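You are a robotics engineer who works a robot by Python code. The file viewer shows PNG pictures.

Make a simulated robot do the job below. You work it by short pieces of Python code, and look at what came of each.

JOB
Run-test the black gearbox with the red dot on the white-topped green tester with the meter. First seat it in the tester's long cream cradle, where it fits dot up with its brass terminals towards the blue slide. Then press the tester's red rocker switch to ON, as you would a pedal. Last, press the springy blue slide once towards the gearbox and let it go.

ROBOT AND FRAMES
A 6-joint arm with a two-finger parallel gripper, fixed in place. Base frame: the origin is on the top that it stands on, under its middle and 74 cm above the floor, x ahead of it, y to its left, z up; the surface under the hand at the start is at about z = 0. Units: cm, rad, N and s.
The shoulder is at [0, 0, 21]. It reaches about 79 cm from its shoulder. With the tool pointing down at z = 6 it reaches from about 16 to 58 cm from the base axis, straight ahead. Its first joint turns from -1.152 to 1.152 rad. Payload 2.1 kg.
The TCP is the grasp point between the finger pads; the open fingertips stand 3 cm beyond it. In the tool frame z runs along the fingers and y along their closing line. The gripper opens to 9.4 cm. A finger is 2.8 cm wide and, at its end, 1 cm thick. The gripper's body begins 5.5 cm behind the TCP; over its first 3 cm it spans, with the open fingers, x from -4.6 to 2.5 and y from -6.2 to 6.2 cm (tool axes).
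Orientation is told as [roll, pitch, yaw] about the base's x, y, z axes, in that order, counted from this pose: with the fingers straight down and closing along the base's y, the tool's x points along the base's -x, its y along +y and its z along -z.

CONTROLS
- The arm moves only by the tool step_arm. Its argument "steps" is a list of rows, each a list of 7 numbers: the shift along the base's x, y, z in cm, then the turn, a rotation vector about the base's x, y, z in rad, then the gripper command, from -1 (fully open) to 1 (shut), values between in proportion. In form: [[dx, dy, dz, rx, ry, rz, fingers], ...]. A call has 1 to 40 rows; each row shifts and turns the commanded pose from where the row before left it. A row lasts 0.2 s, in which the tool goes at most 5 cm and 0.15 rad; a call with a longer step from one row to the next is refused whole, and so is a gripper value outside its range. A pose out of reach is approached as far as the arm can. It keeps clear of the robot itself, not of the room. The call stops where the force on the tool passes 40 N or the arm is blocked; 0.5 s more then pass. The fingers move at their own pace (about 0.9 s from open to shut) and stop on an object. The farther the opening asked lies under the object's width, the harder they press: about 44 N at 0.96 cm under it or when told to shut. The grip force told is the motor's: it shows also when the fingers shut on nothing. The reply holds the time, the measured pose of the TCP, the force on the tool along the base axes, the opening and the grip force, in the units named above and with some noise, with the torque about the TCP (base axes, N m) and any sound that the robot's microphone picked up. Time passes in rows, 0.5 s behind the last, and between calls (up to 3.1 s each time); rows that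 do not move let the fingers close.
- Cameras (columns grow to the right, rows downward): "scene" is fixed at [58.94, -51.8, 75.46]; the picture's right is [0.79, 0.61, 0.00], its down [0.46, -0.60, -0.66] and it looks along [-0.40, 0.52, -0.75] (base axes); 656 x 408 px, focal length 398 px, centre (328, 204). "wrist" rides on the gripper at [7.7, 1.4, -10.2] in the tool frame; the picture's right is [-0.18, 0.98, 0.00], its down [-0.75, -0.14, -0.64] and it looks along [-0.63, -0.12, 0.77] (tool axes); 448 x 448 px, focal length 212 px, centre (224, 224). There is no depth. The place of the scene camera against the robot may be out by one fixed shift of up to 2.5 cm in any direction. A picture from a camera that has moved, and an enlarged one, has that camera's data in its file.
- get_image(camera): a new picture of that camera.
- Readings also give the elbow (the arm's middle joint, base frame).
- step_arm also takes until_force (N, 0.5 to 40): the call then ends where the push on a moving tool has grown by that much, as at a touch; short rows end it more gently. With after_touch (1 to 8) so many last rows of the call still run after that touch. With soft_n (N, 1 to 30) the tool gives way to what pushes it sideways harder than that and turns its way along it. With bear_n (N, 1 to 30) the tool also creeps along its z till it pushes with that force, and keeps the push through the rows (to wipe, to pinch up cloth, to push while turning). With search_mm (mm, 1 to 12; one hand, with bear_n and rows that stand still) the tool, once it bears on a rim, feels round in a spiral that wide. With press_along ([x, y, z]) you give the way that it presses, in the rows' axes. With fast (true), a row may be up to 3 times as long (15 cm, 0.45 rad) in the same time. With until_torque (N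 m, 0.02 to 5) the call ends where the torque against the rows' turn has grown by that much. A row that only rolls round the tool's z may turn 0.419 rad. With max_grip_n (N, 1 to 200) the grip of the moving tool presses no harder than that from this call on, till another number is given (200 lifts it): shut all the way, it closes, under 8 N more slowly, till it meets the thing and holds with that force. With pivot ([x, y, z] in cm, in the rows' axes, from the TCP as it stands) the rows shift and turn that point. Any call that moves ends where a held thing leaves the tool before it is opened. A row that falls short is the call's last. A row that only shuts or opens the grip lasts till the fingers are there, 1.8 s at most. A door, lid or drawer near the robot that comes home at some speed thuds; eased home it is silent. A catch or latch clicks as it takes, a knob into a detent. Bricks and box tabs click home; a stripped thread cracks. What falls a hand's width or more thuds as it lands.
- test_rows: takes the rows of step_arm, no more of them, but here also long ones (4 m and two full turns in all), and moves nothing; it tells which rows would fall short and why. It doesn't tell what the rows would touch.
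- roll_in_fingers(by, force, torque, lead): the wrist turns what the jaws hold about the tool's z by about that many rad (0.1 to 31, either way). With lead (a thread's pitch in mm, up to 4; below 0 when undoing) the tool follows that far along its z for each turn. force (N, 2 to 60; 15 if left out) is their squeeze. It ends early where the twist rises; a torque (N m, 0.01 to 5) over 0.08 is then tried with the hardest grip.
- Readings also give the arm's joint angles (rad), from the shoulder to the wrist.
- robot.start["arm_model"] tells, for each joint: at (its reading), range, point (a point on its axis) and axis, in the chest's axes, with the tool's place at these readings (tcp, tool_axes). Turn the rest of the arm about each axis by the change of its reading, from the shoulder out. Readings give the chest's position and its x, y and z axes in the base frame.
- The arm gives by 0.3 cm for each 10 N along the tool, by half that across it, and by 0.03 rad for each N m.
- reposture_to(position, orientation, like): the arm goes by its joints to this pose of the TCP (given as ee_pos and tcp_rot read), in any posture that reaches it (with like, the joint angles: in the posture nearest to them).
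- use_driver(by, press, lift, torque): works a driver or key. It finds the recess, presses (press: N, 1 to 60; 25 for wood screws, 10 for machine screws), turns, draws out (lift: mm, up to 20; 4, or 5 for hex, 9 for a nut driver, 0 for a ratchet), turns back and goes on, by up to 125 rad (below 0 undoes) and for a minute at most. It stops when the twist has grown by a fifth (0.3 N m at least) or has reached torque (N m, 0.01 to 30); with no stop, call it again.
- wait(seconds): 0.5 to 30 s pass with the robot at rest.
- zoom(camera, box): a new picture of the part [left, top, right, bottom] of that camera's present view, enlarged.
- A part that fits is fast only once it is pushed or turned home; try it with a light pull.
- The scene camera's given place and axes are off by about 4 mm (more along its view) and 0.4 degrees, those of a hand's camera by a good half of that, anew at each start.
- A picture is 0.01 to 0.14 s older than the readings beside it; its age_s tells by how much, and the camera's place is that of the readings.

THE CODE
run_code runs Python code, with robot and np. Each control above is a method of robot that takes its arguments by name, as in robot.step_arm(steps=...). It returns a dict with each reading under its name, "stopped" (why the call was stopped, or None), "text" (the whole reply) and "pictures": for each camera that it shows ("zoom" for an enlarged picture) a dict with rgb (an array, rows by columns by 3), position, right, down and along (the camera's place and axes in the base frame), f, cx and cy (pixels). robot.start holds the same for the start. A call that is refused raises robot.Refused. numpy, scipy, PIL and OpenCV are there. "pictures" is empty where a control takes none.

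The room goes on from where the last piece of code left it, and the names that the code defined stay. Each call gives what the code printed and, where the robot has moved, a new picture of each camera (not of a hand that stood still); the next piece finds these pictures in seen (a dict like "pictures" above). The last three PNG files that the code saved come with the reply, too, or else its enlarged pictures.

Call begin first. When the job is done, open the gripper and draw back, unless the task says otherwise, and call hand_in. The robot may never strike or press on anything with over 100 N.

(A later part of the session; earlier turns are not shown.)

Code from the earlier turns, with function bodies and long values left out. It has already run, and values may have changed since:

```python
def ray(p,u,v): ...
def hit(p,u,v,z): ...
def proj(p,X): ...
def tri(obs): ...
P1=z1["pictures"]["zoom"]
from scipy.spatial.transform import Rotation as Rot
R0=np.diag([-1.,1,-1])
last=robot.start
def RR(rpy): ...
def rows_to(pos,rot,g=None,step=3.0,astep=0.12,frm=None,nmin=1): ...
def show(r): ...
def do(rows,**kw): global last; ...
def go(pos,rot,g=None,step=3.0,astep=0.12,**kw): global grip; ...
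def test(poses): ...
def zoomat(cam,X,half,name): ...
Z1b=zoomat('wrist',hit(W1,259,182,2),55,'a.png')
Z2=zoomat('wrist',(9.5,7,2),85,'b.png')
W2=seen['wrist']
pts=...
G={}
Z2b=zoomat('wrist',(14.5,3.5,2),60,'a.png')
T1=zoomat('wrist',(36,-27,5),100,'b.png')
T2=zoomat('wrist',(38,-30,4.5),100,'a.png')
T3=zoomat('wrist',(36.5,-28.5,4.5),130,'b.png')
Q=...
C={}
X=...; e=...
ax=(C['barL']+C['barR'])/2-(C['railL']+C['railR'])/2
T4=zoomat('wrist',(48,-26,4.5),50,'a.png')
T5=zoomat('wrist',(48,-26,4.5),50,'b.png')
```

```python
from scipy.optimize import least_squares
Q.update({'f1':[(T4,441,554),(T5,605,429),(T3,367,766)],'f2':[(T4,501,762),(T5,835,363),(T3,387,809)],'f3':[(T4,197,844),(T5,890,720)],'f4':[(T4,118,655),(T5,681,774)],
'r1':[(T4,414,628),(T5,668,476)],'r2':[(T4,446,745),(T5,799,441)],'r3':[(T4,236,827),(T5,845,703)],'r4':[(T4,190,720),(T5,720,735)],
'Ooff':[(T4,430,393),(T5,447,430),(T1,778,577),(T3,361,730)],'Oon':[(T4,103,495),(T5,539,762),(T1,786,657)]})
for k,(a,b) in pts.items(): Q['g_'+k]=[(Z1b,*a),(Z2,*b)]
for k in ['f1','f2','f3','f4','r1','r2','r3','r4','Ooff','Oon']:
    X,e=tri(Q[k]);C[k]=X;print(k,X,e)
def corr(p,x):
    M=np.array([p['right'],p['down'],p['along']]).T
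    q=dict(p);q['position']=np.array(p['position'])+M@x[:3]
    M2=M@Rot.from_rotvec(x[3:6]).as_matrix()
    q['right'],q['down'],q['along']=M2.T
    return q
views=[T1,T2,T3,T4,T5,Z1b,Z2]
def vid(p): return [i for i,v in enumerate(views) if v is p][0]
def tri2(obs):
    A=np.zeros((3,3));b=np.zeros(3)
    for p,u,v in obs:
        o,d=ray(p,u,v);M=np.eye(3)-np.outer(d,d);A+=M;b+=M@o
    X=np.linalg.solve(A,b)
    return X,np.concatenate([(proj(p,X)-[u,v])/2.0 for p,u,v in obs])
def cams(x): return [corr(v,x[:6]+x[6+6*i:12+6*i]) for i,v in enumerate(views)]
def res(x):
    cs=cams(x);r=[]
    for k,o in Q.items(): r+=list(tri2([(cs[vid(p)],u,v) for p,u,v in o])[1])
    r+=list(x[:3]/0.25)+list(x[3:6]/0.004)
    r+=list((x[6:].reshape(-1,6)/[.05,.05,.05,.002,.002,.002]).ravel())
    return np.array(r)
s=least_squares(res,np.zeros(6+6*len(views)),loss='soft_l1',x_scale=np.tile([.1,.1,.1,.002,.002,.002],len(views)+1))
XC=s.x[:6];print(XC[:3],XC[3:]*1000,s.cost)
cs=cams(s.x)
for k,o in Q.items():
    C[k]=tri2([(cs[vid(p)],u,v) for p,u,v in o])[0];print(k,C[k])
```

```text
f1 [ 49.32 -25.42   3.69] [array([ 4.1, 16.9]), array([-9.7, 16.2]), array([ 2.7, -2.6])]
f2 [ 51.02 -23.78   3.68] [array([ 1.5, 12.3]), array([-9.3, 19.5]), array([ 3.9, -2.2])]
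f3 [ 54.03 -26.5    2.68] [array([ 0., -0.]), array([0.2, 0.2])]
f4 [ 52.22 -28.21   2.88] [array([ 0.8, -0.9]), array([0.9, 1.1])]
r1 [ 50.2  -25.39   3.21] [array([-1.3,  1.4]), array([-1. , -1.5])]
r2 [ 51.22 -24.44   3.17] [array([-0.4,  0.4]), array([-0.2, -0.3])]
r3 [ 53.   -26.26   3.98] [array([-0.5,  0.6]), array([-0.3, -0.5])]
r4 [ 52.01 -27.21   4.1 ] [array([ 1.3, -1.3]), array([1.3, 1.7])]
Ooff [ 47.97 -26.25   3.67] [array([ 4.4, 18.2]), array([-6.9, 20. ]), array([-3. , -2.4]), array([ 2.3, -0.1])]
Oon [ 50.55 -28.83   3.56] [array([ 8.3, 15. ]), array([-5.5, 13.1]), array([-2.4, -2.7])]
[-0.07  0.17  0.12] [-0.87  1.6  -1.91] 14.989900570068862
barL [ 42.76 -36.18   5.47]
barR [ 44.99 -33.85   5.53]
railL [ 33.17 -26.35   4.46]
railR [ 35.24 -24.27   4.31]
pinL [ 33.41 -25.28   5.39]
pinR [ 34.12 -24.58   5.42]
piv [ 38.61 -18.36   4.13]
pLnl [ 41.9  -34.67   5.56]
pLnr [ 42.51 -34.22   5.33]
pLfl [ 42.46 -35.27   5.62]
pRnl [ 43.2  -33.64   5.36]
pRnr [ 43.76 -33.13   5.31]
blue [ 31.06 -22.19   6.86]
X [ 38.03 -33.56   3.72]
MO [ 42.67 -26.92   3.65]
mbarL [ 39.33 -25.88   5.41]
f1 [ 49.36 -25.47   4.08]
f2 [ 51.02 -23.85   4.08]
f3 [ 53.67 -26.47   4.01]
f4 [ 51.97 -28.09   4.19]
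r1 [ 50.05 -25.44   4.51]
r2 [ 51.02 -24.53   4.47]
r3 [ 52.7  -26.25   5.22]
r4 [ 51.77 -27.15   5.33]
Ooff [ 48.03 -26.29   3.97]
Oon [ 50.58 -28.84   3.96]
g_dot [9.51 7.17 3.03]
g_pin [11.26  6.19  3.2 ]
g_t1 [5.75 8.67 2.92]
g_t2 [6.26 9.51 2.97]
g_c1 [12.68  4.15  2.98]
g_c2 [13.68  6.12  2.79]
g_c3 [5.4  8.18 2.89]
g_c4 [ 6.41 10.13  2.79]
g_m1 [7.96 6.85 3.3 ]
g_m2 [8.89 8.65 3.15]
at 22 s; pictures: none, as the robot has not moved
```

```python
gT=(C['g_c3']+C['g_c4'])/2; gN=(C['g_c1']+C['g_c2'])/2
ga=(gN-gT);ga[2]=0;print(np.linalg.norm(ga));ga/=np.linalg.norm(ga);gyaw=np.arctan2(ga[1],ga[0]);print(gT,gN,gyaw)
gb=np.array([-ga[1],ga[0],0])
def test(poses,g=None):
    frm=(np.array(last['ee_pos']),RR(last['tcp_rot']));rows=[]
    for p,r in poses:
        r=r if isinstance(r,Rot) else RR(r)
        rows+=[[float(x) for x in q] for q in rows_to(p,r,g=g,frm=frm,step=1000,astep=100)];frm=(np.array(p,float),r)
    return robot.test_rows(steps=rows)['text']
for s_ in [5,7,10]:
  for lean in [0,0.3,0.6,0.9]:
    r=Rot.from_rotvec(gb*lean)*RR((0,0,gyaw))
    tz=r.apply([0,0,-1])
    tip=gT+ga*s_;tip[2]=0.6+1.4*np.sin(lean)*0.7
    p=tip-3*tz
    print(s_,lean,p,test([((24,4,15),(0,0,gyaw)),(p+[0,0,6],r),(p,r)],g=0.1).split('\n')[0][:260])
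```

```text
8.317623542002925
[5.9  9.16 2.84] [13.18  5.13  2.88] -0.5051652188596442
5 0 [10.28  6.74  3.6 ] would fall short: row 2, 3 (row 2: joint 2 at its end (1 is at the shoulder); short by 3.0 cm and 0.0 rad; no clear posture reaches the last pose from here)
5 0.3 [11.05  6.31  3.76] would fall short: row 3 (row 3: the arm would meet the robot's body; short by 4.2 cm and 0.0 rad; no clear posture reaches the last pose from here)
5 0.6 [11.76  5.92  3.63] would fall short: row 2, 3 (row 2: joint 5 at its end (1 is at the shoulder); short by 1.1 cm and 0.07 rad; no clear posture reaches the last pose from here)
5 0.9 [12.33  5.6   3.23] would fall short: row 2, 3 (row 2: joint 5 at its end (1 is at the shoulder); short by 5.5 cm and 0.384 rad; no clear posture reaches the last pose from here)
7 0 [12.03  5.77  3.6 ] would fall short: row 2, 3 (row 2: joint 2 at its end (1 is at the shoulder); short by 1.2 cm and 0.0 rad; no clear posture reaches the last pose from here)
7 0.3 [12.8   5.34  3.76] would fall short: row 3 (row 3: the arm would meet the robot's body; short by 3.5 cm and 0.0 rad; another posture of the arm reaches the last pose)
7 0.6 [13.51  4.95  3.63] would fall short: row 2, 3 (row 2: joint 5 at its end (1 is at the shoulder); short by 1.5 cm and 0.087 rad; no clear posture reaches the last pose from here; it does with the tool turned by [0.052, -0.244, -0.105] rad about the base axes)
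7 0.9 [14.08  4.63  3.23] would fall short: row 2, 3 (row 2: joint 5 at its end (1 is at the shoulder); short by 4.9 cm and 0.384 rad; no clear posture reaches the last pose from here; it does with the tool turned by [-0.244, -0.454, 0.0] rad about the base axes)
10 0 [14.65  4.32  3.6 ] would fall short: row 3 (row 3: the arm would meet the robot's body; short by 2.7 cm and 0.0 rad; no clear posture reaches the last pose from here; it does with the tool turned by [-0.227, 0.122, 0.0] rad about the base axes)
10 0.3 [15.43  3.89  3.76] every row is in reach
10 0.6 [16.13  3.5   3.63] would fall short: row 2, 3 (row 2: joint 5 at its end (1 is at the shoulder); short by 1.5 cm and 0.105 rad; no clear posture reaches the last pose from here; it does with the tool turned by [0.052, -0.244, -0.105] rad about the base axes)
10 0.9 [16.71  3.18  3.23] would fall short: row 2, 3 (row 2: joint 5 at its end (1 is at the shoulder); short by 4.0 cm and 0.401 rad; no clear posture reaches the last pose from here; it does with the tool turned by [-0.244, -0.454, 0.0] rad about the base axes)
at 22 s; pictures: scene, wrist
```

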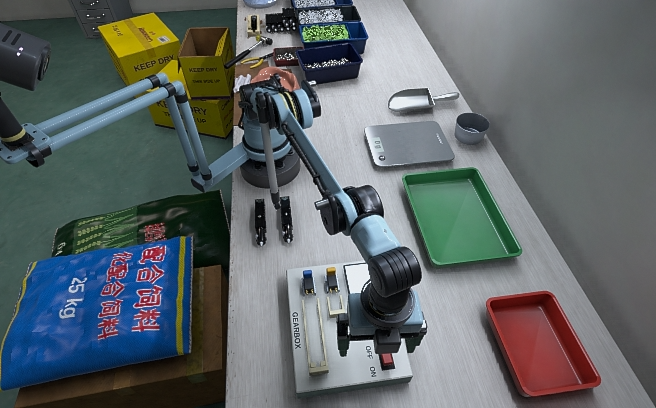

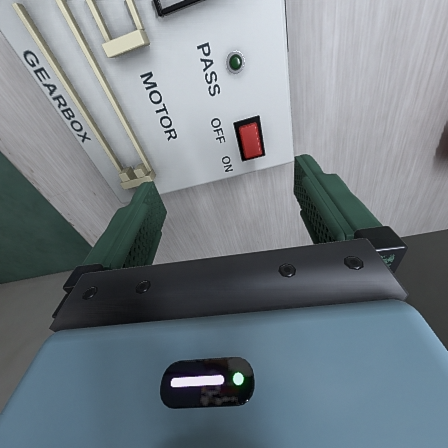

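```python
go((44,-22,20),(0,0,-0.6));go((24,2,18),(0,0,gyaw))
import re
def gpose(s_,lean,side,flip,zt=0.8):
    r=Rot.from_rotvec(ga*side)*Rot.from_rotvec(gb*lean)*RR((0,0,gyaw+(np.pi if flip else 0)))
    tz=r.apply([0,0,-1])
    tip=gT+ga*s_;tip[2]=zt+1.4*abs(np.sin(lean))*0.7
    return tip-3*tz,r
for flip in [0,1]:
 for s_ in [6,7.5,9.5]:
  for lean in [0,0.15,0.3,0.45]:
   out=[]
   for side in [0,-0.12,-0.25]:
    p,r=gpose(s_,lean,side,flip)
    pre=[((22,4,15),(0,0,1.2)),((22,4,15),(0,0,gyaw+np.pi))] if flip else []
    t=test(pre+[(p+[2,0,5],r),(p,r)],g=0.1).split('\n')[0]
    m=re.search(r'\(row \d: (.*?); short by (\S+)',t)
    out.append('OK' if 'every row' in t else (m.group(1)[:22]+' '+m.group(2) if m else t[:60]))
   print(flip,s_,lean,out)
```

```text
time: 23.5 | ee_pos: [43.92, -21.77, 20.0] | tcp_rot: [-0.001, -0.004, -0.603] | contact_force: [-0.6, 0.3, 0.1] | wrist_torque: [-0.02, 0.02, 0.03] | gripper_width: 9.38 | finger_force: 0.0 | joint angles: [0.459, 0.599, 0.0, 1.651, -0.003, 1.566, 0.145] | elbow: [12.7, -6.09, 41.71] | joints allow a turn about the tool's z of: [2.793, -3.142] | chest position: [0.02, -0.14, 20.96] | chest axes: [[1.0, 0.0, 0.0], [0.0, 1.0, 0.0], [0.0, 0.0, 1.0]]
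time: 26.2 | ee_pos: [24.07, 1.89, 17.91] | tcp_rot: [0.001, -0.003, -0.504] | contact_force: [-0.5, -0.4, 0.6] | wrist_torque: [0.0, -0.02, -0.03] | gripper_width: 9.38 | finger_force: 0.0 | joint angles: [-0.079, -0.415, 0.0, 1.824, 0.0, 1.569, 0.585] | elbow: [-10.01, -0.75, 44.12] | joints allow a turn about the tool's z of: [2.269, -3.491] | chest position: [0.02, -0.14, 20.96] | chest axes: [[1.0, 0.0, 0.0], [0.0, 1.0, 0.0], [0.0, 0.0, 1.0]]
0 6 0 ['the arm would meet the 3.8', 'the arm would meet the 2.5', 'the arm would meet the 2.2']
0 6 0.15 ['the arm would meet the 2.6', 'the arm would meet the 2.3', 'the arm would meet the 2.1']
0 6 0.3 ['the arm would meet the 2.5', 'the arm would meet the 2.3', 'the arm would meet the 2.0']
0 6 0.45 ['the arm would meet the 2.5', 'the arm would meet the 2.2', 'joint 5 at its end (1  1.1']
0 7.5 0 ['the arm would meet the 3.3', 'the arm would meet the 1.4', 'OK']
0 7.5 0.15 ['the arm would meet the 1.3', 'OK', 'OK']
0 7.5 0.3 ['OK', 'OK', 'OK']
0 7.5 0.45 ['OK', 'OK', 'joint 5 at its end (1  1.1']
0 9.5 0 ['the arm would meet the 2.2', 'OK', 'OK']
0 9.5 0.15 ['OK', 'OK', 'OK']
0 9.5 0.3 ['OK', 'OK', 'OK']
0 9.5 0.45 ['OK', 'OK', 'joint 5 at its end (1  1.0']
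1 6 0 ['the arm would meet the 3.7', 'the arm would meet the 2.5', 'the arm would meet the 2.3']
1 6 0.15 ['the arm would meet the 2.5', 'the arm would meet the 2.4', 'the arm would meet the 2.0']
1 6 0.3 ['the arm would meet the 2.5', 'the arm would meet the 2.3', 'the arm would meet the 1.7']
1 6 0.45 ['the arm would meet the 2.3', 'the arm would meet the 2.0', 'joint 5 at its end (1  0.8']
1 7.5 0 ['the arm would meet the 3.1', 'the arm would meet the 1.4', 'OK']
1 7.5 0.15 ['the arm would meet the 1.3', 'OK', 'OK']
1 7.5 0.3 ['OK', 'OK', 'OK']
1 7.5 0.45 ['OK', 'OK', 'joint 5 at its end (1  0.8']
1 9.5 0 ['the arm would meet the 2.2', 'OK', 'OK']
1 9.5 0.15 ['OK', 'OK', 'OK']
1 9.5 0.3 ['OK', 'OK', 'OK']
1 9.5 0.45 ['OK', 'OK', 'joint 5 at its end (1  0.7']
at 26 s; pictures: scene, wrist
```

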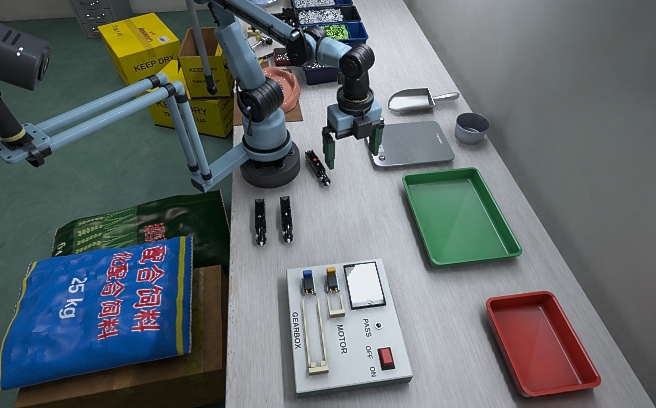

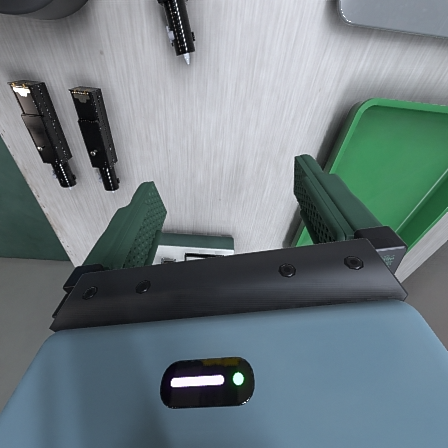

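```python
go((24,0,8),(0,0,gyaw),g=1.0)
do([[0,0,0,0,0,0,1]]*3)
go((24,0,4.2),(0,0,gyaw))
Fc=robot.get_image(camera='wrist')['pictures']['wrist']
r=do([[0,0,-0.15,0,0,0,1]]*14,until_force=3)
r=do([[0,0,0,0,0,0,1]]*3)
Fz=zoomat('wrist',np.array(last['ee_pos'])+[0,0,-2],50,'a.png');Fz_pose=(last['ee_pos'],last['tcp_rot'])
go((24,0,10),(0,0,gyaw))
```

```text
time: 27.5 | ee_pos: [24.15, -0.09, 8.06] | tcp_rot: [0.003, 0.002, -0.505] | contact_force: [-0.2, 0.8, 0.2] | wrist_torque: [0.01, 0.02, 0.0] | gripper_width: 0.02 | finger_force: 34.3 | joint angles: [0.012, -0.129, 0.0, 2.384, 0.003, 1.571, 0.494] | elbow: [-3.21, 0.15, 45.55] | joints allow a turn about the tool's z of: [2.443, -3.491] | chest position: [0.02, -0.14, 20.96] | chest axes: [[1.0, 0.0, 0.0], [0.0, 1.0, 0.0], [0.0, 0.0, 1.0]]
time: 28.2 | ee_pos: [24.15, -0.05, 8.06] | tcp_rot: [0.001, 0.002, -0.505] | contact_force: [0.5, -0.5, -1.2] | mean force: [-0.26, 0.08, 0.07] | wrist_torque: [0.0, 0.03, -0.01] | gripper_width: 0.02 | finger_force: 34.4 | joint angles: [0.009, -0.129, 0.0, 2.384, 0.003, 1.571, 0.496] | elbow: [-3.21, 0.15, 45.55] | joints allow a turn about the tool's z of: [2.443, -3.491] | chest position: [0.02, -0.14, 20.96] | chest axes: [[1.0, 0.0, 0.0], [0.0, 1.0, 0.0], [0.0, 0.0, 1.0]]
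time: 29.1 | ee_pos: [23.82, -0.04, 4.34] | tcp_rot: [0.001, 0.002, -0.505] | contact_force: [0.2, -0.6, 0.1] | wrist_torque: [0.01, -0.02, -0.03] | gripper_width: 0.02 | finger_force: 34.3 | joint angles: [0.003, 0.077, 0.0, 2.648, 0.003, 1.571, 0.501] | elbow: [1.86, -0.1, 46.08] | joints allow a turn about the tool's z of: [2.443, -3.491] | chest position: [0.02, -0.14, 20.96] | chest axes: [[1.0, 0.0, 0.0], [0.0, 1.0, 0.0], [0.0, 0.0, 1.0]]
time: 31.9 | ee_pos: [23.79, -0.08, 3.03] | tcp_rot: [0.001, 0.002, -0.505] | contact_force: [-0.2, 0.3, -0.4] | wrist_torque: [0.02, 0.02, 0.02] | gripper_width: 0.02 | finger_force: 34.0 | joint angles: [0.003, 0.166, 0.0, 2.744, 0.003, 1.571, 0.501] | elbow: [4.18, -0.15, 45.59] | joints allow a turn about the tool's z of: [2.443, -3.491] | chest position: [0.02, -0.14, 20.96] | chest axes: [[1.0, 0.0, 0.0], [0.0, 1.0, 0.0], [0.0, 0.0, 1.0]] | stopped in row 11: the force on the tool changed by as much as was asked; the commanded pose now lies on the row's line, as far along as the tool got
time: 32.5 | ee_pos: [23.79, -0.08, 3.03] | tcp_rot: [0.001, 0.002, -0.505] | contact_force: [1.2, 0.1, 0.3] | mean force: [-0.06, 0.55, -0.25] | wrist_torque: [-0.01, 0.01, 0.05] | gripper_width: 0.02 | finger_force: 33.8 | joint angles: [0.005, 0.168, 0.0, 2.744, 0.003, 1.571, 0.501] | elbow: [4.18, -0.15, 45.59] | joints allow a turn about the tool's z of: [2.443, -3.491] | chest position: [0.02, -0.14, 20.96] | chest axes: [[1.0, 0.0, 0.0], [0.0, 1.0, 0.0], [0.0, 0.0, 1.0]]
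time: 33.6 | ee_pos: [24.1, 0.08, 9.84] | tcp_rot: [0.001, 0.002, -0.505] | contact_force: [-0.5, 0.0, 0.2] | wrist_torque: [0.02, 0.01, 0.0] | gripper_width: 0.02 | finger_force: 34.0 | joint angles: [-0.003, -0.202, 0.0, 2.267, 0.003, 1.571, 0.508] | elbow: [-4.95, 0.15, 45.36] | joints allow a turn about the tool's z of: [2.443, -3.491] | chest position: [0.02, -0.14, 20.96] | chest axes: [[1.0, 0.0, 0.0], [0.0, 1.0, 0.0], [0.0, 0.0, 1.0]]
at 34 s; pictures: scene, wrist, a.png
```

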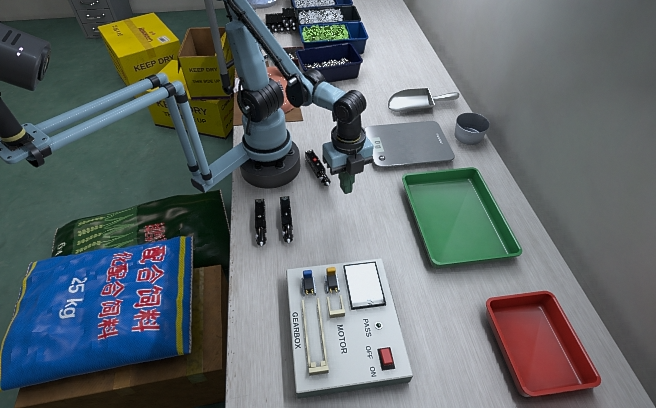

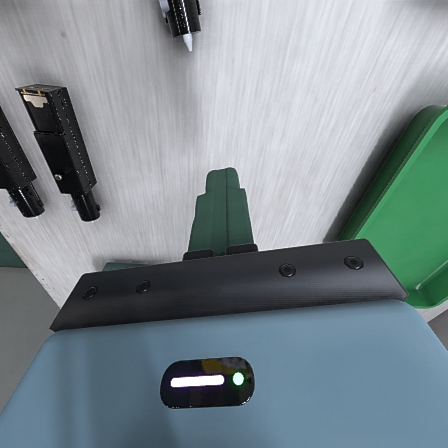

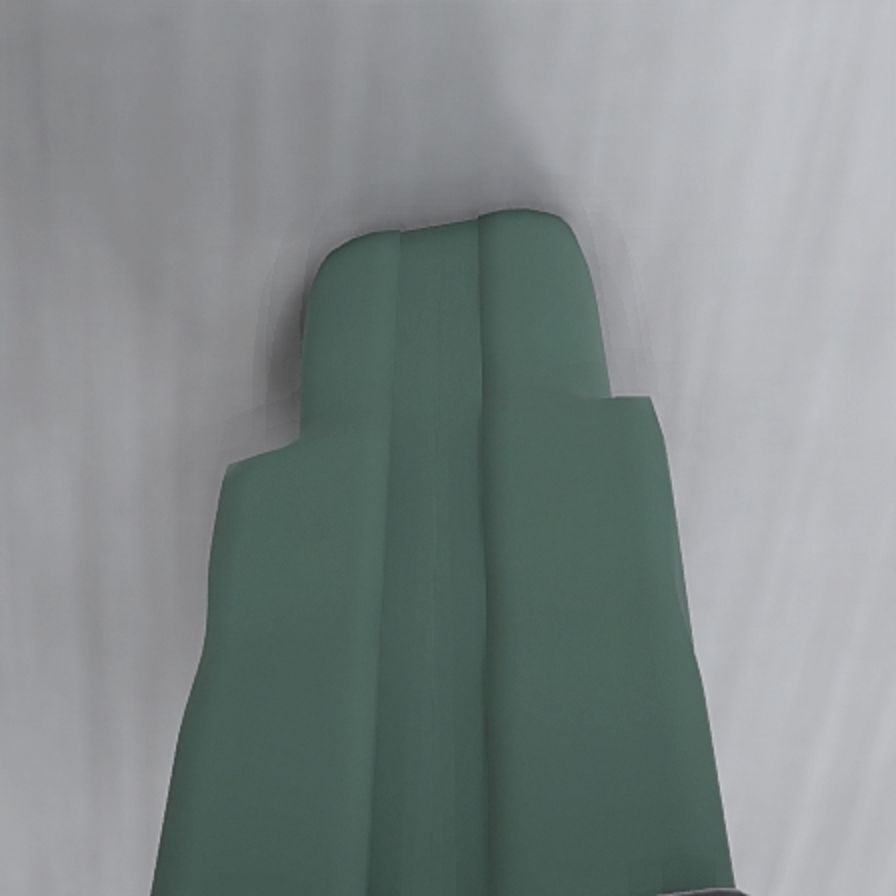

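```python
pg,rg=gpose(7.5,0.3,0,0)
print(pg,rg.as_euler('xyz'))
print(test([((20,2,10),rg),(pg+ga*1.0+[0,0,4],rg),(pg,rg)],g=0.05))
go((20,2,10),rg,g=0.05)
go(pg+ga*1.0+[0,0,4],rg,step=1.5)
def toolpt(v,st=None):
    st=last if st is None else st
    return np.array(st['ee_pos'])+RR(st['tcp_rot']).as_matrix()@R0@np.array(v,float)
Z3=zoomat('wrist',gT+ga*6,120,'a.png')
zs=zoomat('scene',gT+ga*6+[0,0,5],50,'b.png')
```

```text
[13.24  5.1   3.96] [ 0.    0.3  -0.51]
every row is in reach
time: 34.7 | ee_pos: [19.83, 1.93, 10.16] | tcp_rot: [-0.002, 0.301, -0.504] | contact_force: [-0.8, -0.5, 0.0] | wrist_torque: [0.01, 0.03, 0.02] | gripper_width: 4.48 | finger_force: 0.1 | joint angles: [0.031, -0.138, 0.0, 2.314, 0.138, 1.838, 0.492] | elbow: [-3.17, 0.05, 45.87] | joints allow a turn about the tool's z of: [2.443, -3.491] | chest position: [0.02, -0.14, 20.96] | chest axes: [[1.0, 0.0, 0.0], [0.0, 1.0, 0.0], [0.0, 0.0, 1.0]]
time: 36.1 | ee_pos: [14.33, 4.81, 7.99] | tcp_rot: [-0.004, 0.3, -0.504] | contact_force: [0.7, -0.2, -0.9] | wrist_torque: [0.0, -0.01, -0.01] | gripper_width: 4.48 | finger_force: 0.1 | joint angles: [-0.105, -0.319, 0.0, 2.375, 0.171, 1.815, 0.63] | elbow: [-7.65, -0.86, 44.51] | joints allow a turn about the tool's z of: [2.269, -3.491] | chest position: [0.02, -0.14, 20.96] | chest axes: [[1.0, 0.0, 0.0], [0.0, 1.0, 0.0], [0.0, 0.0, 1.0]]
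at 36 s; pictures: scene, wrist, a.png, b.png
```

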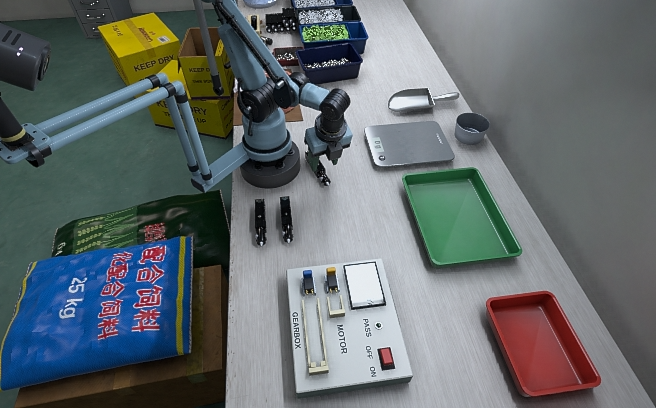

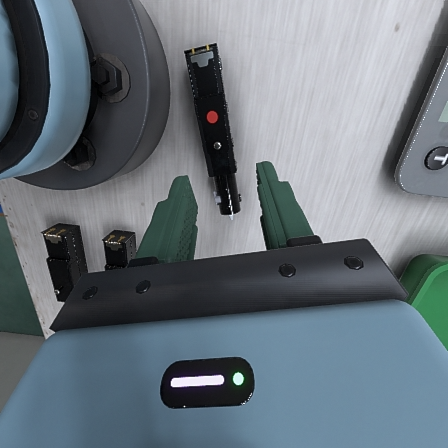

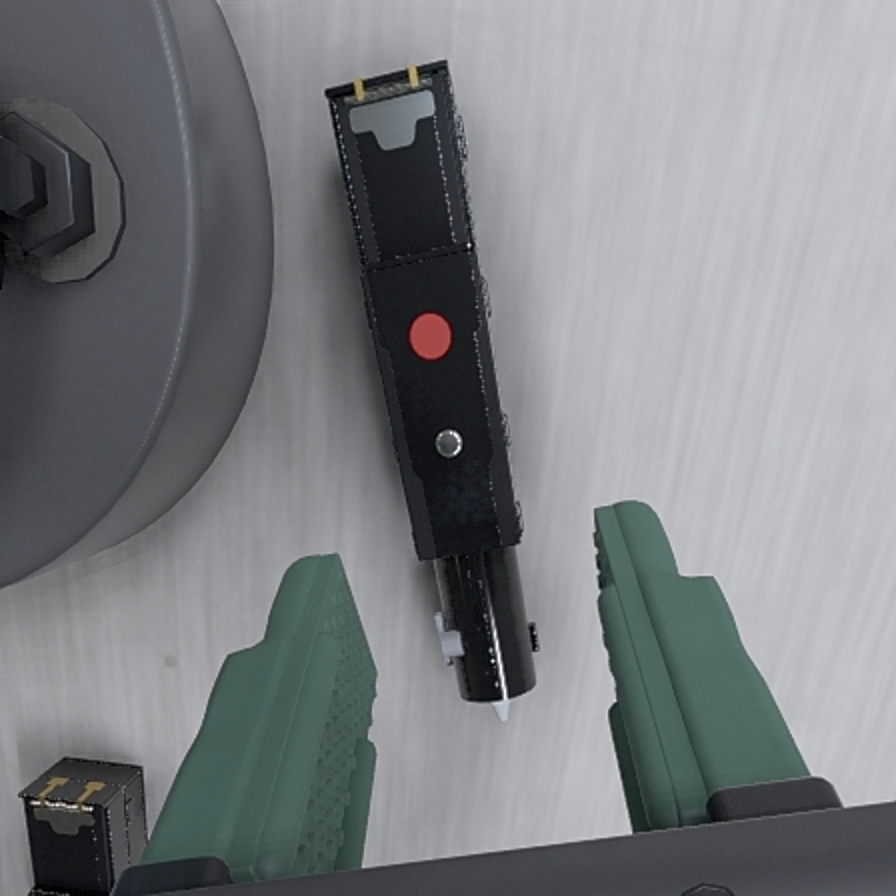

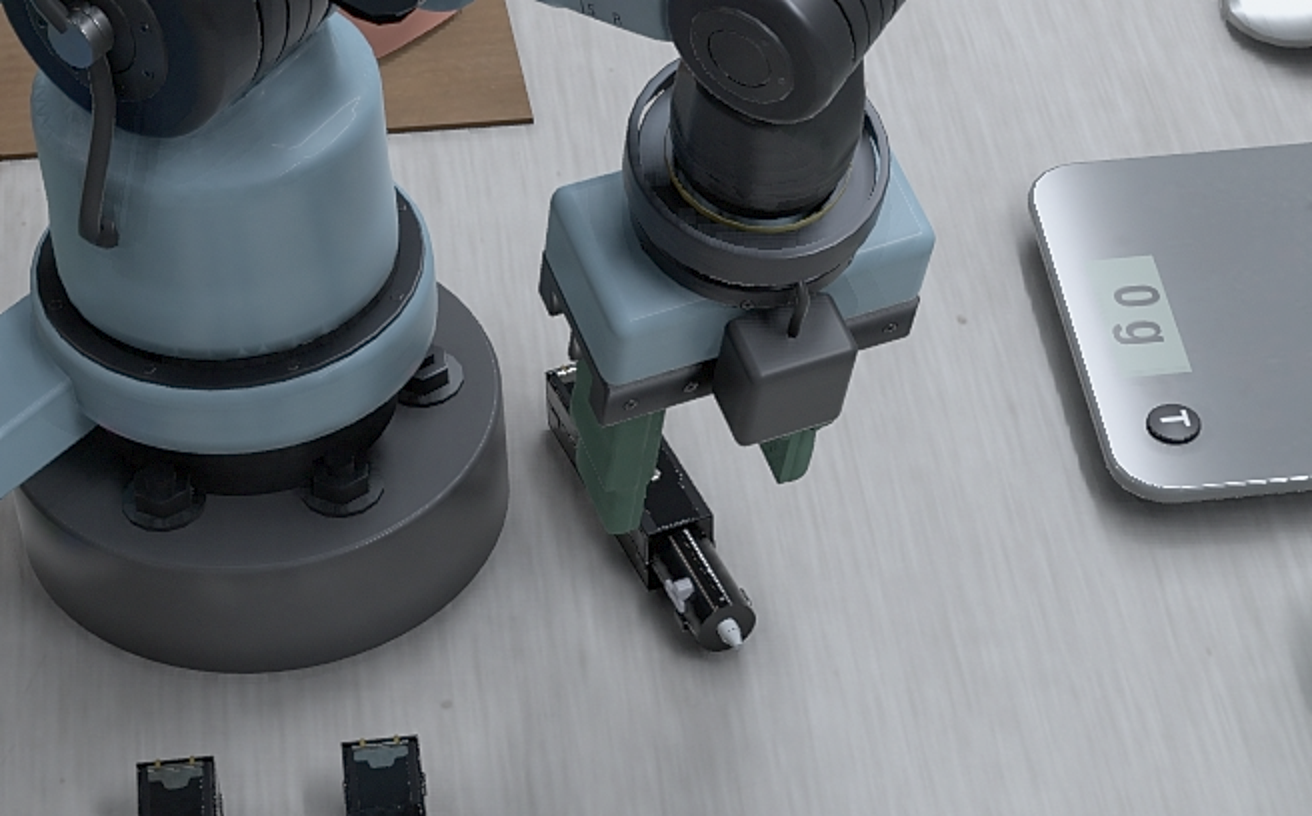

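```python
new={'dot':(430,336),'pin':(449,443),'t1':(360,89),'t2':(413,76),'c3':(325,90),'c4':(446,61),'c1':(418,560),'c2':(520,544)}
for k,uv in new.items(): Q['g_'+k].append((Z3,*uv))
Q['g_tip']=[(Z1b,414,97),(Z3,504,720)]
Q.pop('g_m1');Q.pop('g_m2')
views.append(Z3)
def BA():
    global s,XC,cs
    s=least_squares(res,np.zeros(6+6*len(views)),loss='soft_l1',x_scale=np.tile([.1,.1,.1,.002,.002,.002],len(views)+1))
    XC=s.x[:6];print(XC[:3],XC[3:]*1000,s.cost)
    cs=cams(s.x)
    for k,o in Q.items(): C[k]=tri2([(cs[vid(p)],u,v) for p,u,v in o])[0]
BA()
for k in Q:
    if k.startswith('g_'): print(k,C[k])
gT=(C['g_c3']+C['g_c4'])/2; gN=(C['g_c1']+C['g_c2'])/2
ga=(gN-gT);ga[2]=0;ga/=np.linalg.norm(ga);gyaw=np.arctan2(ga[1],ga[0]);gb=np.array([-ga[1],ga[0],0]);print(gT,gN,gyaw)
def intool(X,st=None):
    st=last if st is None else st
    return (RR(st['tcp_rot']).as_matrix()@R0).T@(np.array(X)-np.array(st['ee_pos']))
c3=corr(Z3,XC)
for k in ['dot','pin']: print(k,intool(hit(c3,*new[k],C['g_'+k][2])))
# finger tip inner corners
for uv,y in [((337,554),-2.24),((595,509),2.24)]:
    o,d=ray(c3,*uv);o=intool(o);d=(RR(last['tcp_rot']).as_matrix()@R0).T@d
    print(o+d*(3-o[2])/d[2])
for s_ in [6.6,6.9,7.2,7.5]:
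    p,r=gpose(s_,0.3,0,0);print(s_,p,test([(p,r)]))
```

```text
[-0.06  0.16  0.13] [-0.36  1.75 -1.98] 13.880205566195075
g_dot [9.49 7.16 2.97]
g_pin [11.22  6.2   3.08]
g_t1 [5.71 8.69 2.81]
g_t2 [6.19 9.53 2.82]
g_c1 [12.64  4.14  2.85]
g_c2 [13.71  6.08  2.83]
g_c3 [5.3  8.21 2.73]
g_c4 [ 6.36 10.14  2.68]
g_tip [17.08  2.98  1.64]
[5.83 9.17 2.7 ] [13.18  5.11  2.84] -0.5049727944455721
dot [ 3.64 -0.27  6.38]
pin [ 1.79 -0.26  5.7 ]
[ 1.11 -2.45  3.  ]
[1.11 2.3  3.  ]
6.6 [12.38  5.55  3.96] every row is in reach
6.9 [12.64  5.4   3.96] every row is in reach
7.2 [12.91  5.26  3.96] every row is in reach
7.5 [13.17  5.11  3.96] every row is in reach
at 36 s; pictures: scene, wrist
```

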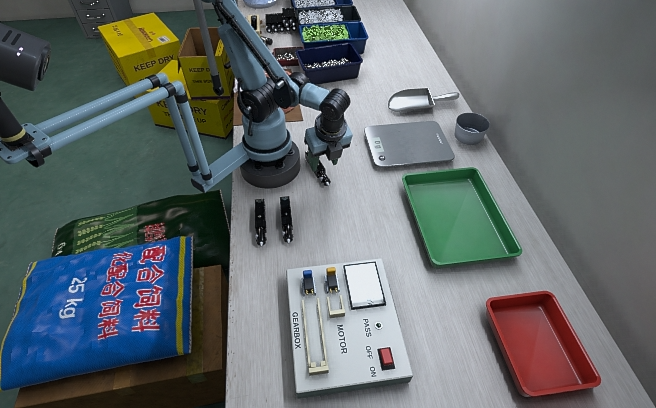

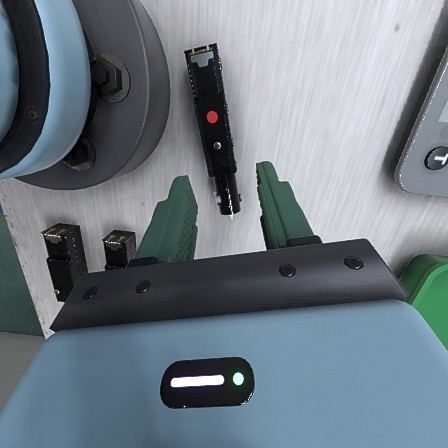

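```python
pg,rg=gpose(6.9,0.3,0,0)
go(pg+[0,0,2.2]+ga*0.3,rg,step=0.8,until_force=6)
go(pg,rg,step=0.5,until_force=6)
Z4=zoomat('wrist',gT+ga*5,140,'a.png')
c4=corr(Z4,XC)
print(intool(C['g_dot']),intool(C['g_pin']),proj(c4,C['g_dot']),proj(c4,C['g_pin']))
```

```text
time: 37.4 | ee_pos: [12.93, 5.09, 6.23] | tcp_rot: [-0.004, 0.3, -0.504] | contact_force: [-0.2, 0.1, 0.1] | wrist_torque: [-0.05, 0.01, 0.02] | gripper_width: 4.48 | finger_force: 0.1 | joint angles: [-0.134, -0.258, 0.0, 2.52, 0.18, 1.812, 0.66] | elbow: [-6.31, -0.89, 45.25] | joints allow a turn about the tool's z of: [2.269, -3.665] | chest position: [0.02, -0.14, 20.96] | chest axes: [[1.0, 0.0, 0.0], [0.0, 1.0, 0.0], [0.0, 0.0, 1.0]]
time: 38.9 | ee_pos: [12.53, 5.4, 3.85] | tcp_rot: [0.008, 0.295, -0.51] | contact_force: [-0.1, 0.0, -0.4] | wrist_torque: [0.0, -0.06, -0.01] | gripper_width: 4.48 | finger_force: 0.0 | joint angles: [-0.143, -0.054, 0.0, 2.773, 0.188, 1.799, 0.677] | elbow: [-1.29, -0.22, 45.84] | joints allow a turn about the tool's z of: [2.269, -3.665] | chest position: [0.02, -0.14, 20.96] | chest axes: [[1.0, 0.0, 0.0], [0.0, 1.0, 0.0], [0.0, 0.0, 1.0]]
[3.1  0.03 1.86] [1.24 0.05 1.19] [441.04 392.03] [461.37 500.64]
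at 39 s; pictures: scene, wrist, a.png
```

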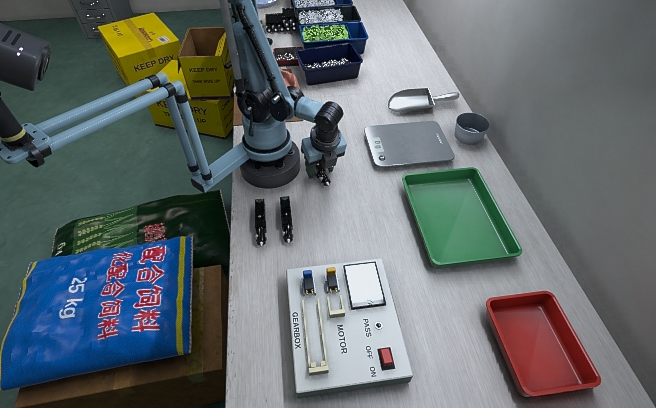

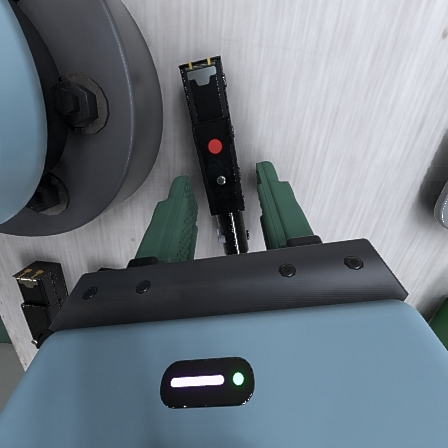

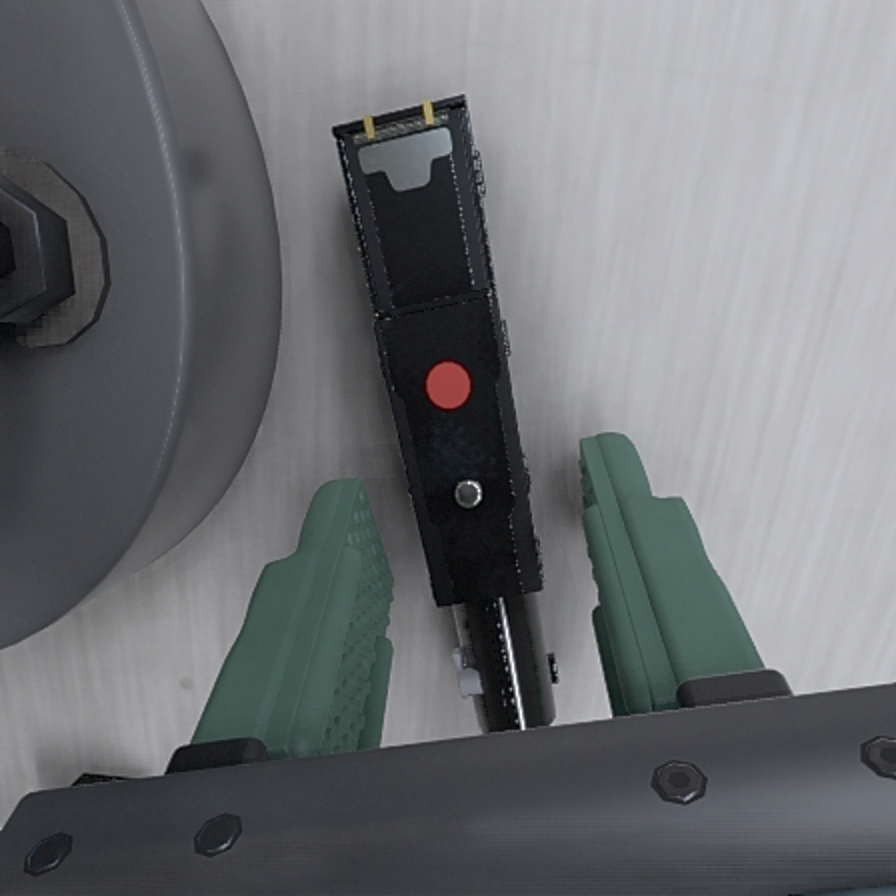

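```python
Q['g_dot'].append((Z4,448,385));Q['g_pin'].append((Z4,468,493));Q['g_t1'].append((Z4,370,127));Q['g_t2'].append((Z4,428,112))
Q['g_c3'].append((Z4,333,130));Q['g_c4'].append((Z4,465,96));Q['g_c1'].append((Z4,438,606));Q['g_c2'].append((Z4,542,589));views.append(Z4)
grip=1.0
do([[0,0,0,0,0,0,1]]*4,max_grip_n=25)
do([[0,0,0,0,0,0,1]]*3)
st_grasp=dict(last)
Z5=zoomat('wrist',gT+ga*5,140,'a.png')
do([[0.1,0.05,0.6,0,0,0,1]]*5,until_force=10)
do([[0,0,0,0,0,0,1]]*5)
Z6=zoomat('wrist',gT+ga*5+[0.5,0.25,3],140,'b.png')
zs=zoomat('scene',gT+ga*6+[0,0,5],50,'c.png')
```

```text
time: 41.0 | ee_pos: [12.52, 5.39, 3.84] | tcp_rot: [0.006, 0.297, -0.511] | contact_force: [-1.2, 0.8, 0.2] | mean force: [0.01, 0.04, -0.03] | wrist_torque: [-0.01, 0.02, 0.04] | gripper_width: 2.23 | finger_force: 22.8 | joint angles: [-0.143, -0.054, 0.0, 2.775, 0.188, 1.801, 0.677] | elbow: [-1.29, -0.22, 45.84] | joints allow a turn about the tool's z of: [2.269, -3.665] | chest position: [0.02, -0.14, 20.96] | chest axes: [[1.0, 0.0, 0.0], [0.0, 1.0, 0.0], [0.0, 0.0, 1.0]]
time: 41.7 | ee_pos: [12.52, 5.39, 3.84] | tcp_rot: [0.006, 0.297, -0.511] | contact_force: [0.0, -0.1, -0.4] | mean force: [0.01, -0.09, 0.22] | wrist_torque: [0.0, 0.06, 0.0] | gripper_width: 2.23 | finger_force: 22.6 | joint angles: [-0.143, -0.054, 0.0, 2.775, 0.188, 1.801, 0.677] | elbow: [-1.29, -0.22, 45.84] | joints allow a turn about the tool's z of: [2.269, -3.665] | chest position: [0.02, -0.14, 20.96] | chest axes: [[1.0, 0.0, 0.0], [0.0, 1.0, 0.0], [0.0, 0.0, 1.0]]
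time: 43.3 | ee_pos: [12.84, 5.66, 6.93] | tcp_rot: [0.007, 0.295, -0.511] | contact_force: [-0.5, -0.4, -0.1] | wrist_torque: [0.03, -0.04, 0.0] | gripper_width: 2.23 | finger_force: 23.0 | joint angles: [-0.15, -0.333, 0.0, 2.433, 0.19, 1.799, 0.682] | elbow: [-7.99, -1.19, 44.61] | joints allow a turn about the tool's z of: [2.269, -3.665] | chest position: [0.02, -0.14, 20.96] | chest axes: [[1.0, 0.0, 0.0], [0.0, 1.0, 0.0], [0.0, 0.0, 1.0]]
time: 44.4 | ee_pos: [12.85, 5.65, 6.91] | tcp_rot: [0.007, 0.295, -0.511] | contact_force: [0.3, 0.6, 0.5] | mean force: [-0.29, -0.17, -0.53] | wrist_torque: [0.04, -0.02, -0.03] | gripper_width: 2.23 | finger_force: 23.3 | joint angles: [-0.15, -0.332, 0.0, 2.435, 0.19, 1.799, 0.682] | elbow: [-7.99, -1.19, 44.61] | joints allow a turn about the tool's z of: [2.269, -3.665] | chest position: [0.02, -0.14, 20.96] | chest axes: [[1.0, 0.0, 0.0], [0.0, 1.0, 0.0], [0.0, 0.0, 1.0]]
at 44 s; pictures: scene, wrist, a.png, b.png, c.png
```

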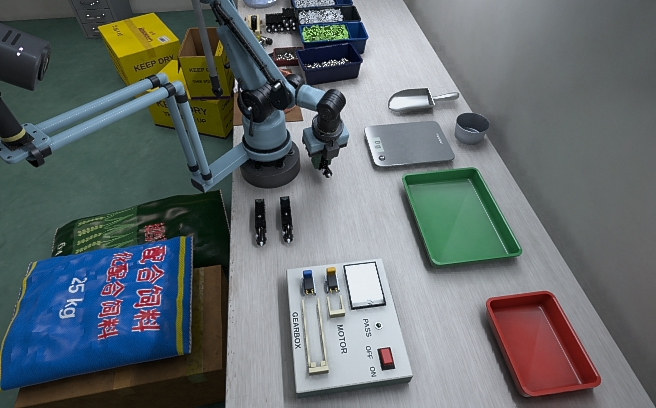

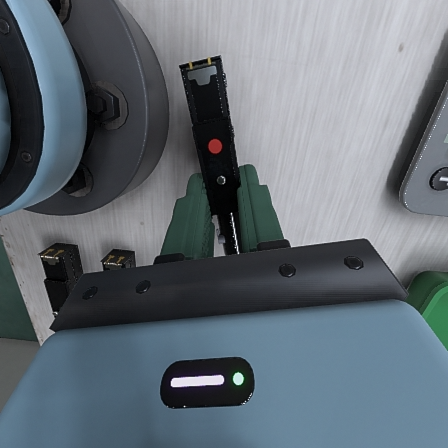

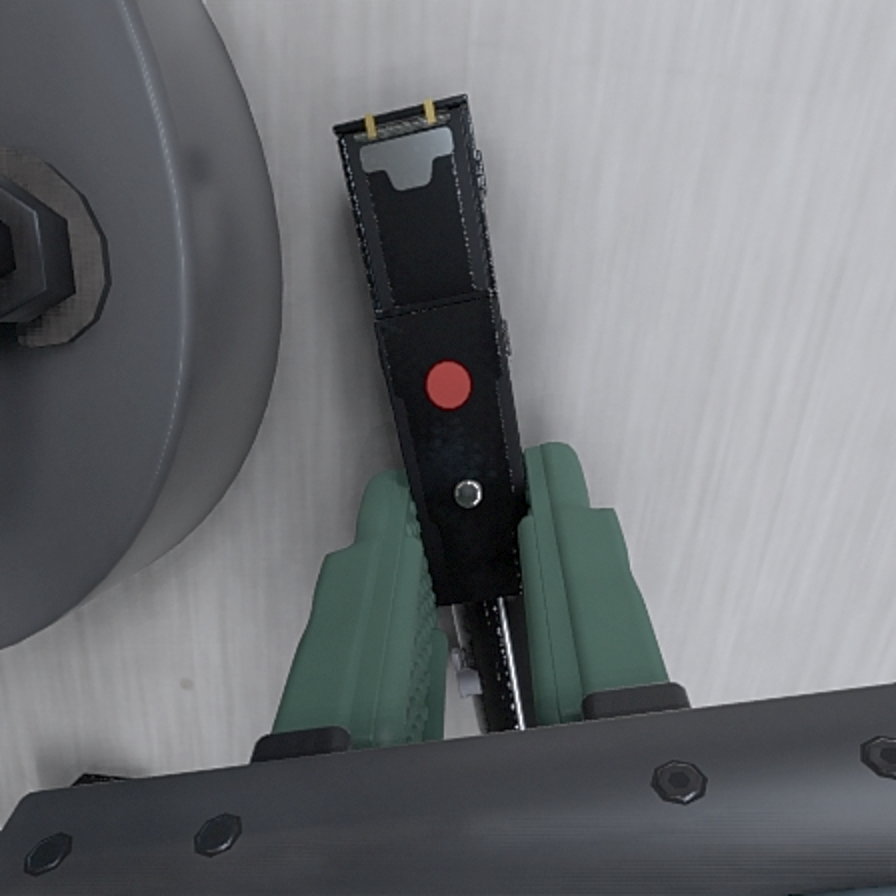

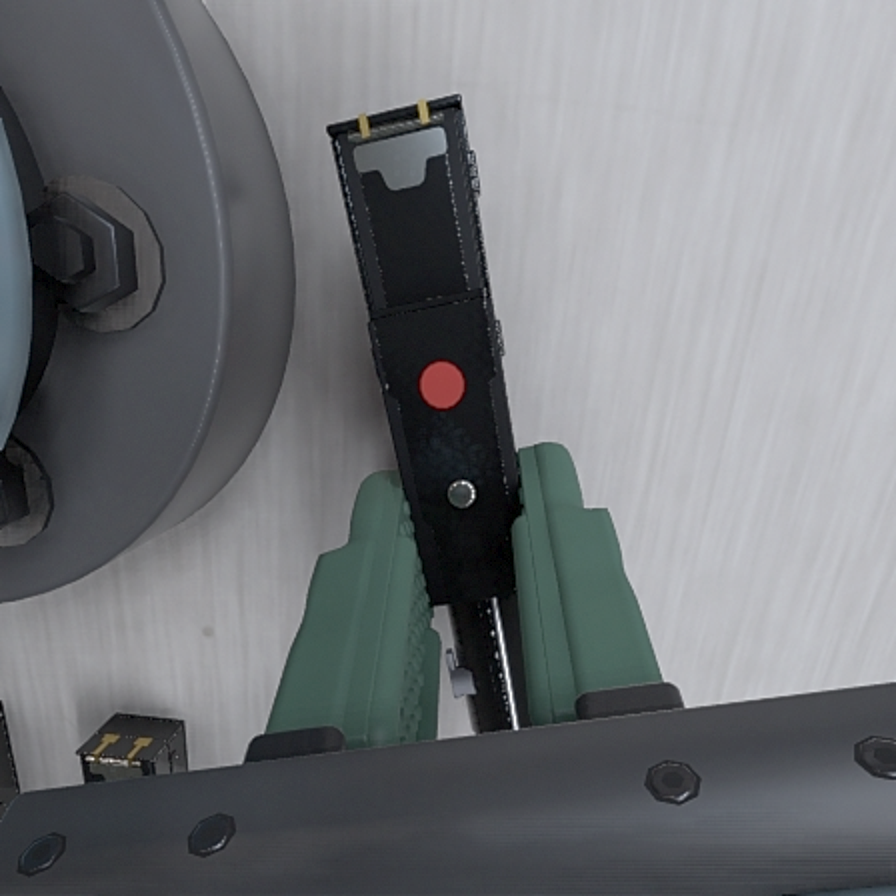

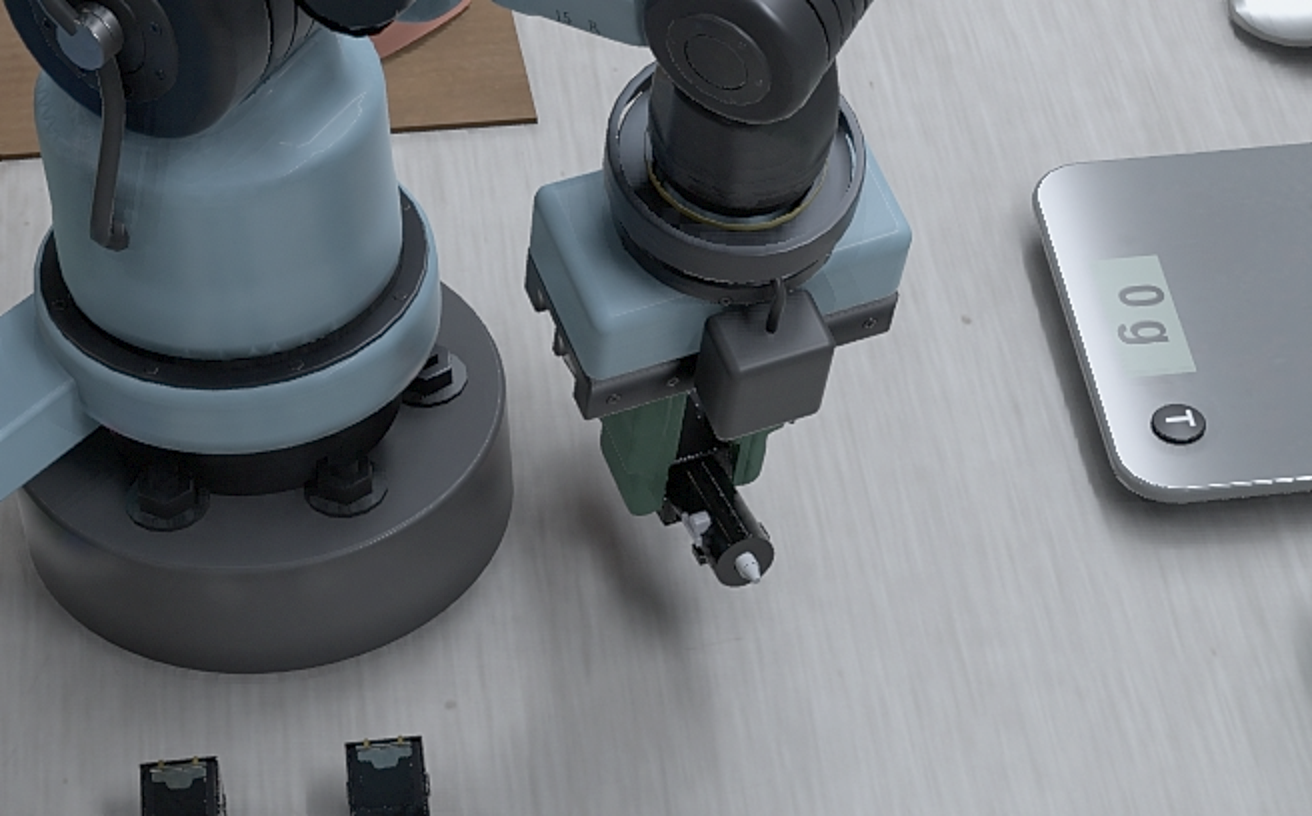

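```python
BA()
for k in Q: print(k,C[k],end='; ')
print()
gT=(C['g_c3']+C['g_c4'])/2; gN=(C['g_c1']+C['g_c2'])/2
ga=(gN-gT);ga[2]=0;ga/=np.linalg.norm(ga);gyaw=np.arctan2(ga[1],ga[0]);gb=np.array([-ga[1],ga[0],0]);print(gT,gN,gyaw,(C['g_tip']-gT)@ga)
cO=(C['railL']+C['railR'])/2;cE=(C['barL']+C['barR'])/2
ca=cE-cO;ca[2]=0;ca/=np.linalg.norm(ca);cyaw=np.arctan2(ca[1],ca[0]);cb=np.array([-ca[1],ca[0],0]);print(cO,cyaw)
def cc(X): d=np.array(X)-cO;return np.array([d@ca,d@cb,X[2]])
for k in Q:
    if not k.startswith('g_'): print(k,cc(C[k]),end='; ')
print()
print('cyl end',[(hit(corr(Z2b,XC),*uv,1.6)-gT)@ga for uv in [(307,256),(256,476)]],'tip',(hit(corr(Z2b,XC),205,335,1.6)-gT)@ga)
def place(s0,lat,zb,dyaw=0):
    Rz=Rot.from_rotvec([0,0,cyaw+dyaw-gyaw])
    g0=gT.copy();g0[2]=0
    t=cO+ca*s0+cb*lat;t[2]=zb
    return t+Rz.apply(np.array(st_grasp['ee_pos'])-g0),Rz*RR(st_grasp['tcp_rot'])
pp,rp=place(0.1,0,3.9);print(pp,rp.as_euler('xyz'))
print(test([((21,1,11),RR(st_grasp['tcp_rot'])),((28,-8,16),rp),(pp+[0,0,8],rp),(pp,rp)]))
```

```text
[-0.08  0.15  0.15] [ 0.15  1.68 -0.96] 16.75205545277266
barL [ 42.75 -36.2    5.4 ]; barR [ 44.98 -33.87   5.46]; railL [ 33.16 -26.34   4.4 ]; railR [ 35.23 -24.27   4.25]; pinL [ 33.39 -25.27   5.33]; pinR [ 34.11 -24.57   5.36]; piv [ 38.61 -18.35   4.07]; pLnl [ 41.89 -34.68   5.5 ]; pLnr [ 42.5  -34.24   5.26]; pLfl [ 42.45 -35.28   5.56]; pRnl [ 43.19 -33.65   5.29]; pRnr [ 43.75 -33.14   5.24]; blue [ 31.05 -22.19   6.81]; X [ 38.01 -33.56   3.65]; MO [ 42.66 -26.92   3.58]; mbarL [ 39.33 -25.88   5.35]; f1 [ 49.36 -25.48   4.01]; f2 [ 51.02 -23.86   4.  ]; f3 [ 53.67 -26.48   3.93]; f4 [ 51.97 -28.1    4.12]; r1 [ 50.05 -25.44   4.44]; r2 [ 51.02 -24.54   4.4 ]; r3 [ 52.7  -26.26   5.16]; r4 [ 51.77 -27.16   5.27]; Ooff [ 48.02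 -26.3    3.91]; Oon [ 50.58 -28.85   3.89]; g_dot [9.45 7.21 2.79]; g_pin [11.19  6.24  2.89]; g_t1 [5.62 8.76 2.6 ]; g_t2 [6.09 9.62 2.59]; g_c1 [12.62  4.18  2.67]; g_c2 [13.7   6.13  2.66]; g_c3 [5.23 8.27 2.53]; g_c4 [ 6.27 10.23  2.46]; g_tip [17.09  3.    1.49]; 
[5.75 9.25 2.5 ] [13.16  5.15  2.67] -0.5053463654187379 12.942560717153153
[ 34.19 -25.31   4.33] -0.7879436338022674
barL [13.76 -1.61  5.4 ]; barR [13.68  1.61  5.46]; railL [ 0.   -1.47  4.4 ]; railR [-0.    1.47  4.25]; pinL [-0.59 -0.54  5.33]; pinR [-0.58  0.46  5.36]; piv [-1.82  8.04  4.07]; pLnl [12.07 -1.15  5.5 ]; pLnr [12.19 -0.41  5.26]; pLfl [12.9  -1.18  5.56]; pRnl [12.26  0.5   5.29]; pRnr [12.3   1.25  5.24]; blue [-4.43 -0.03  6.81]; X [ 8.55 -3.12  3.65]; MO [7.12 4.86 3.58]; mbarL [4.02 3.24 5.35]; f1 [10.81 10.63  4.01]; f2 [10.84 12.95  4.  ]; f3 [14.57 12.98  3.93]; f4 [14.52 10.63  4.12]; r1 [11.29 11.15  4.44]; r2 [11.33 12.47  4.4 ]; r3 [13.73 12.45  5.16]; r4 [13.71 11.15  5.27]; Ooff [10.46  9.1   3.91]; Oon [14.07  9.12  3.89]; 
cyl end [np.float64(12.120497816277146), np.float64(12.10786072701174)] tip 12.941003249212264
[ 39.69 -30.97   7.74] [ 0.01  0.3  -0.79]
every row is in reach
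at 44 s; pictures: scene, wrist
```

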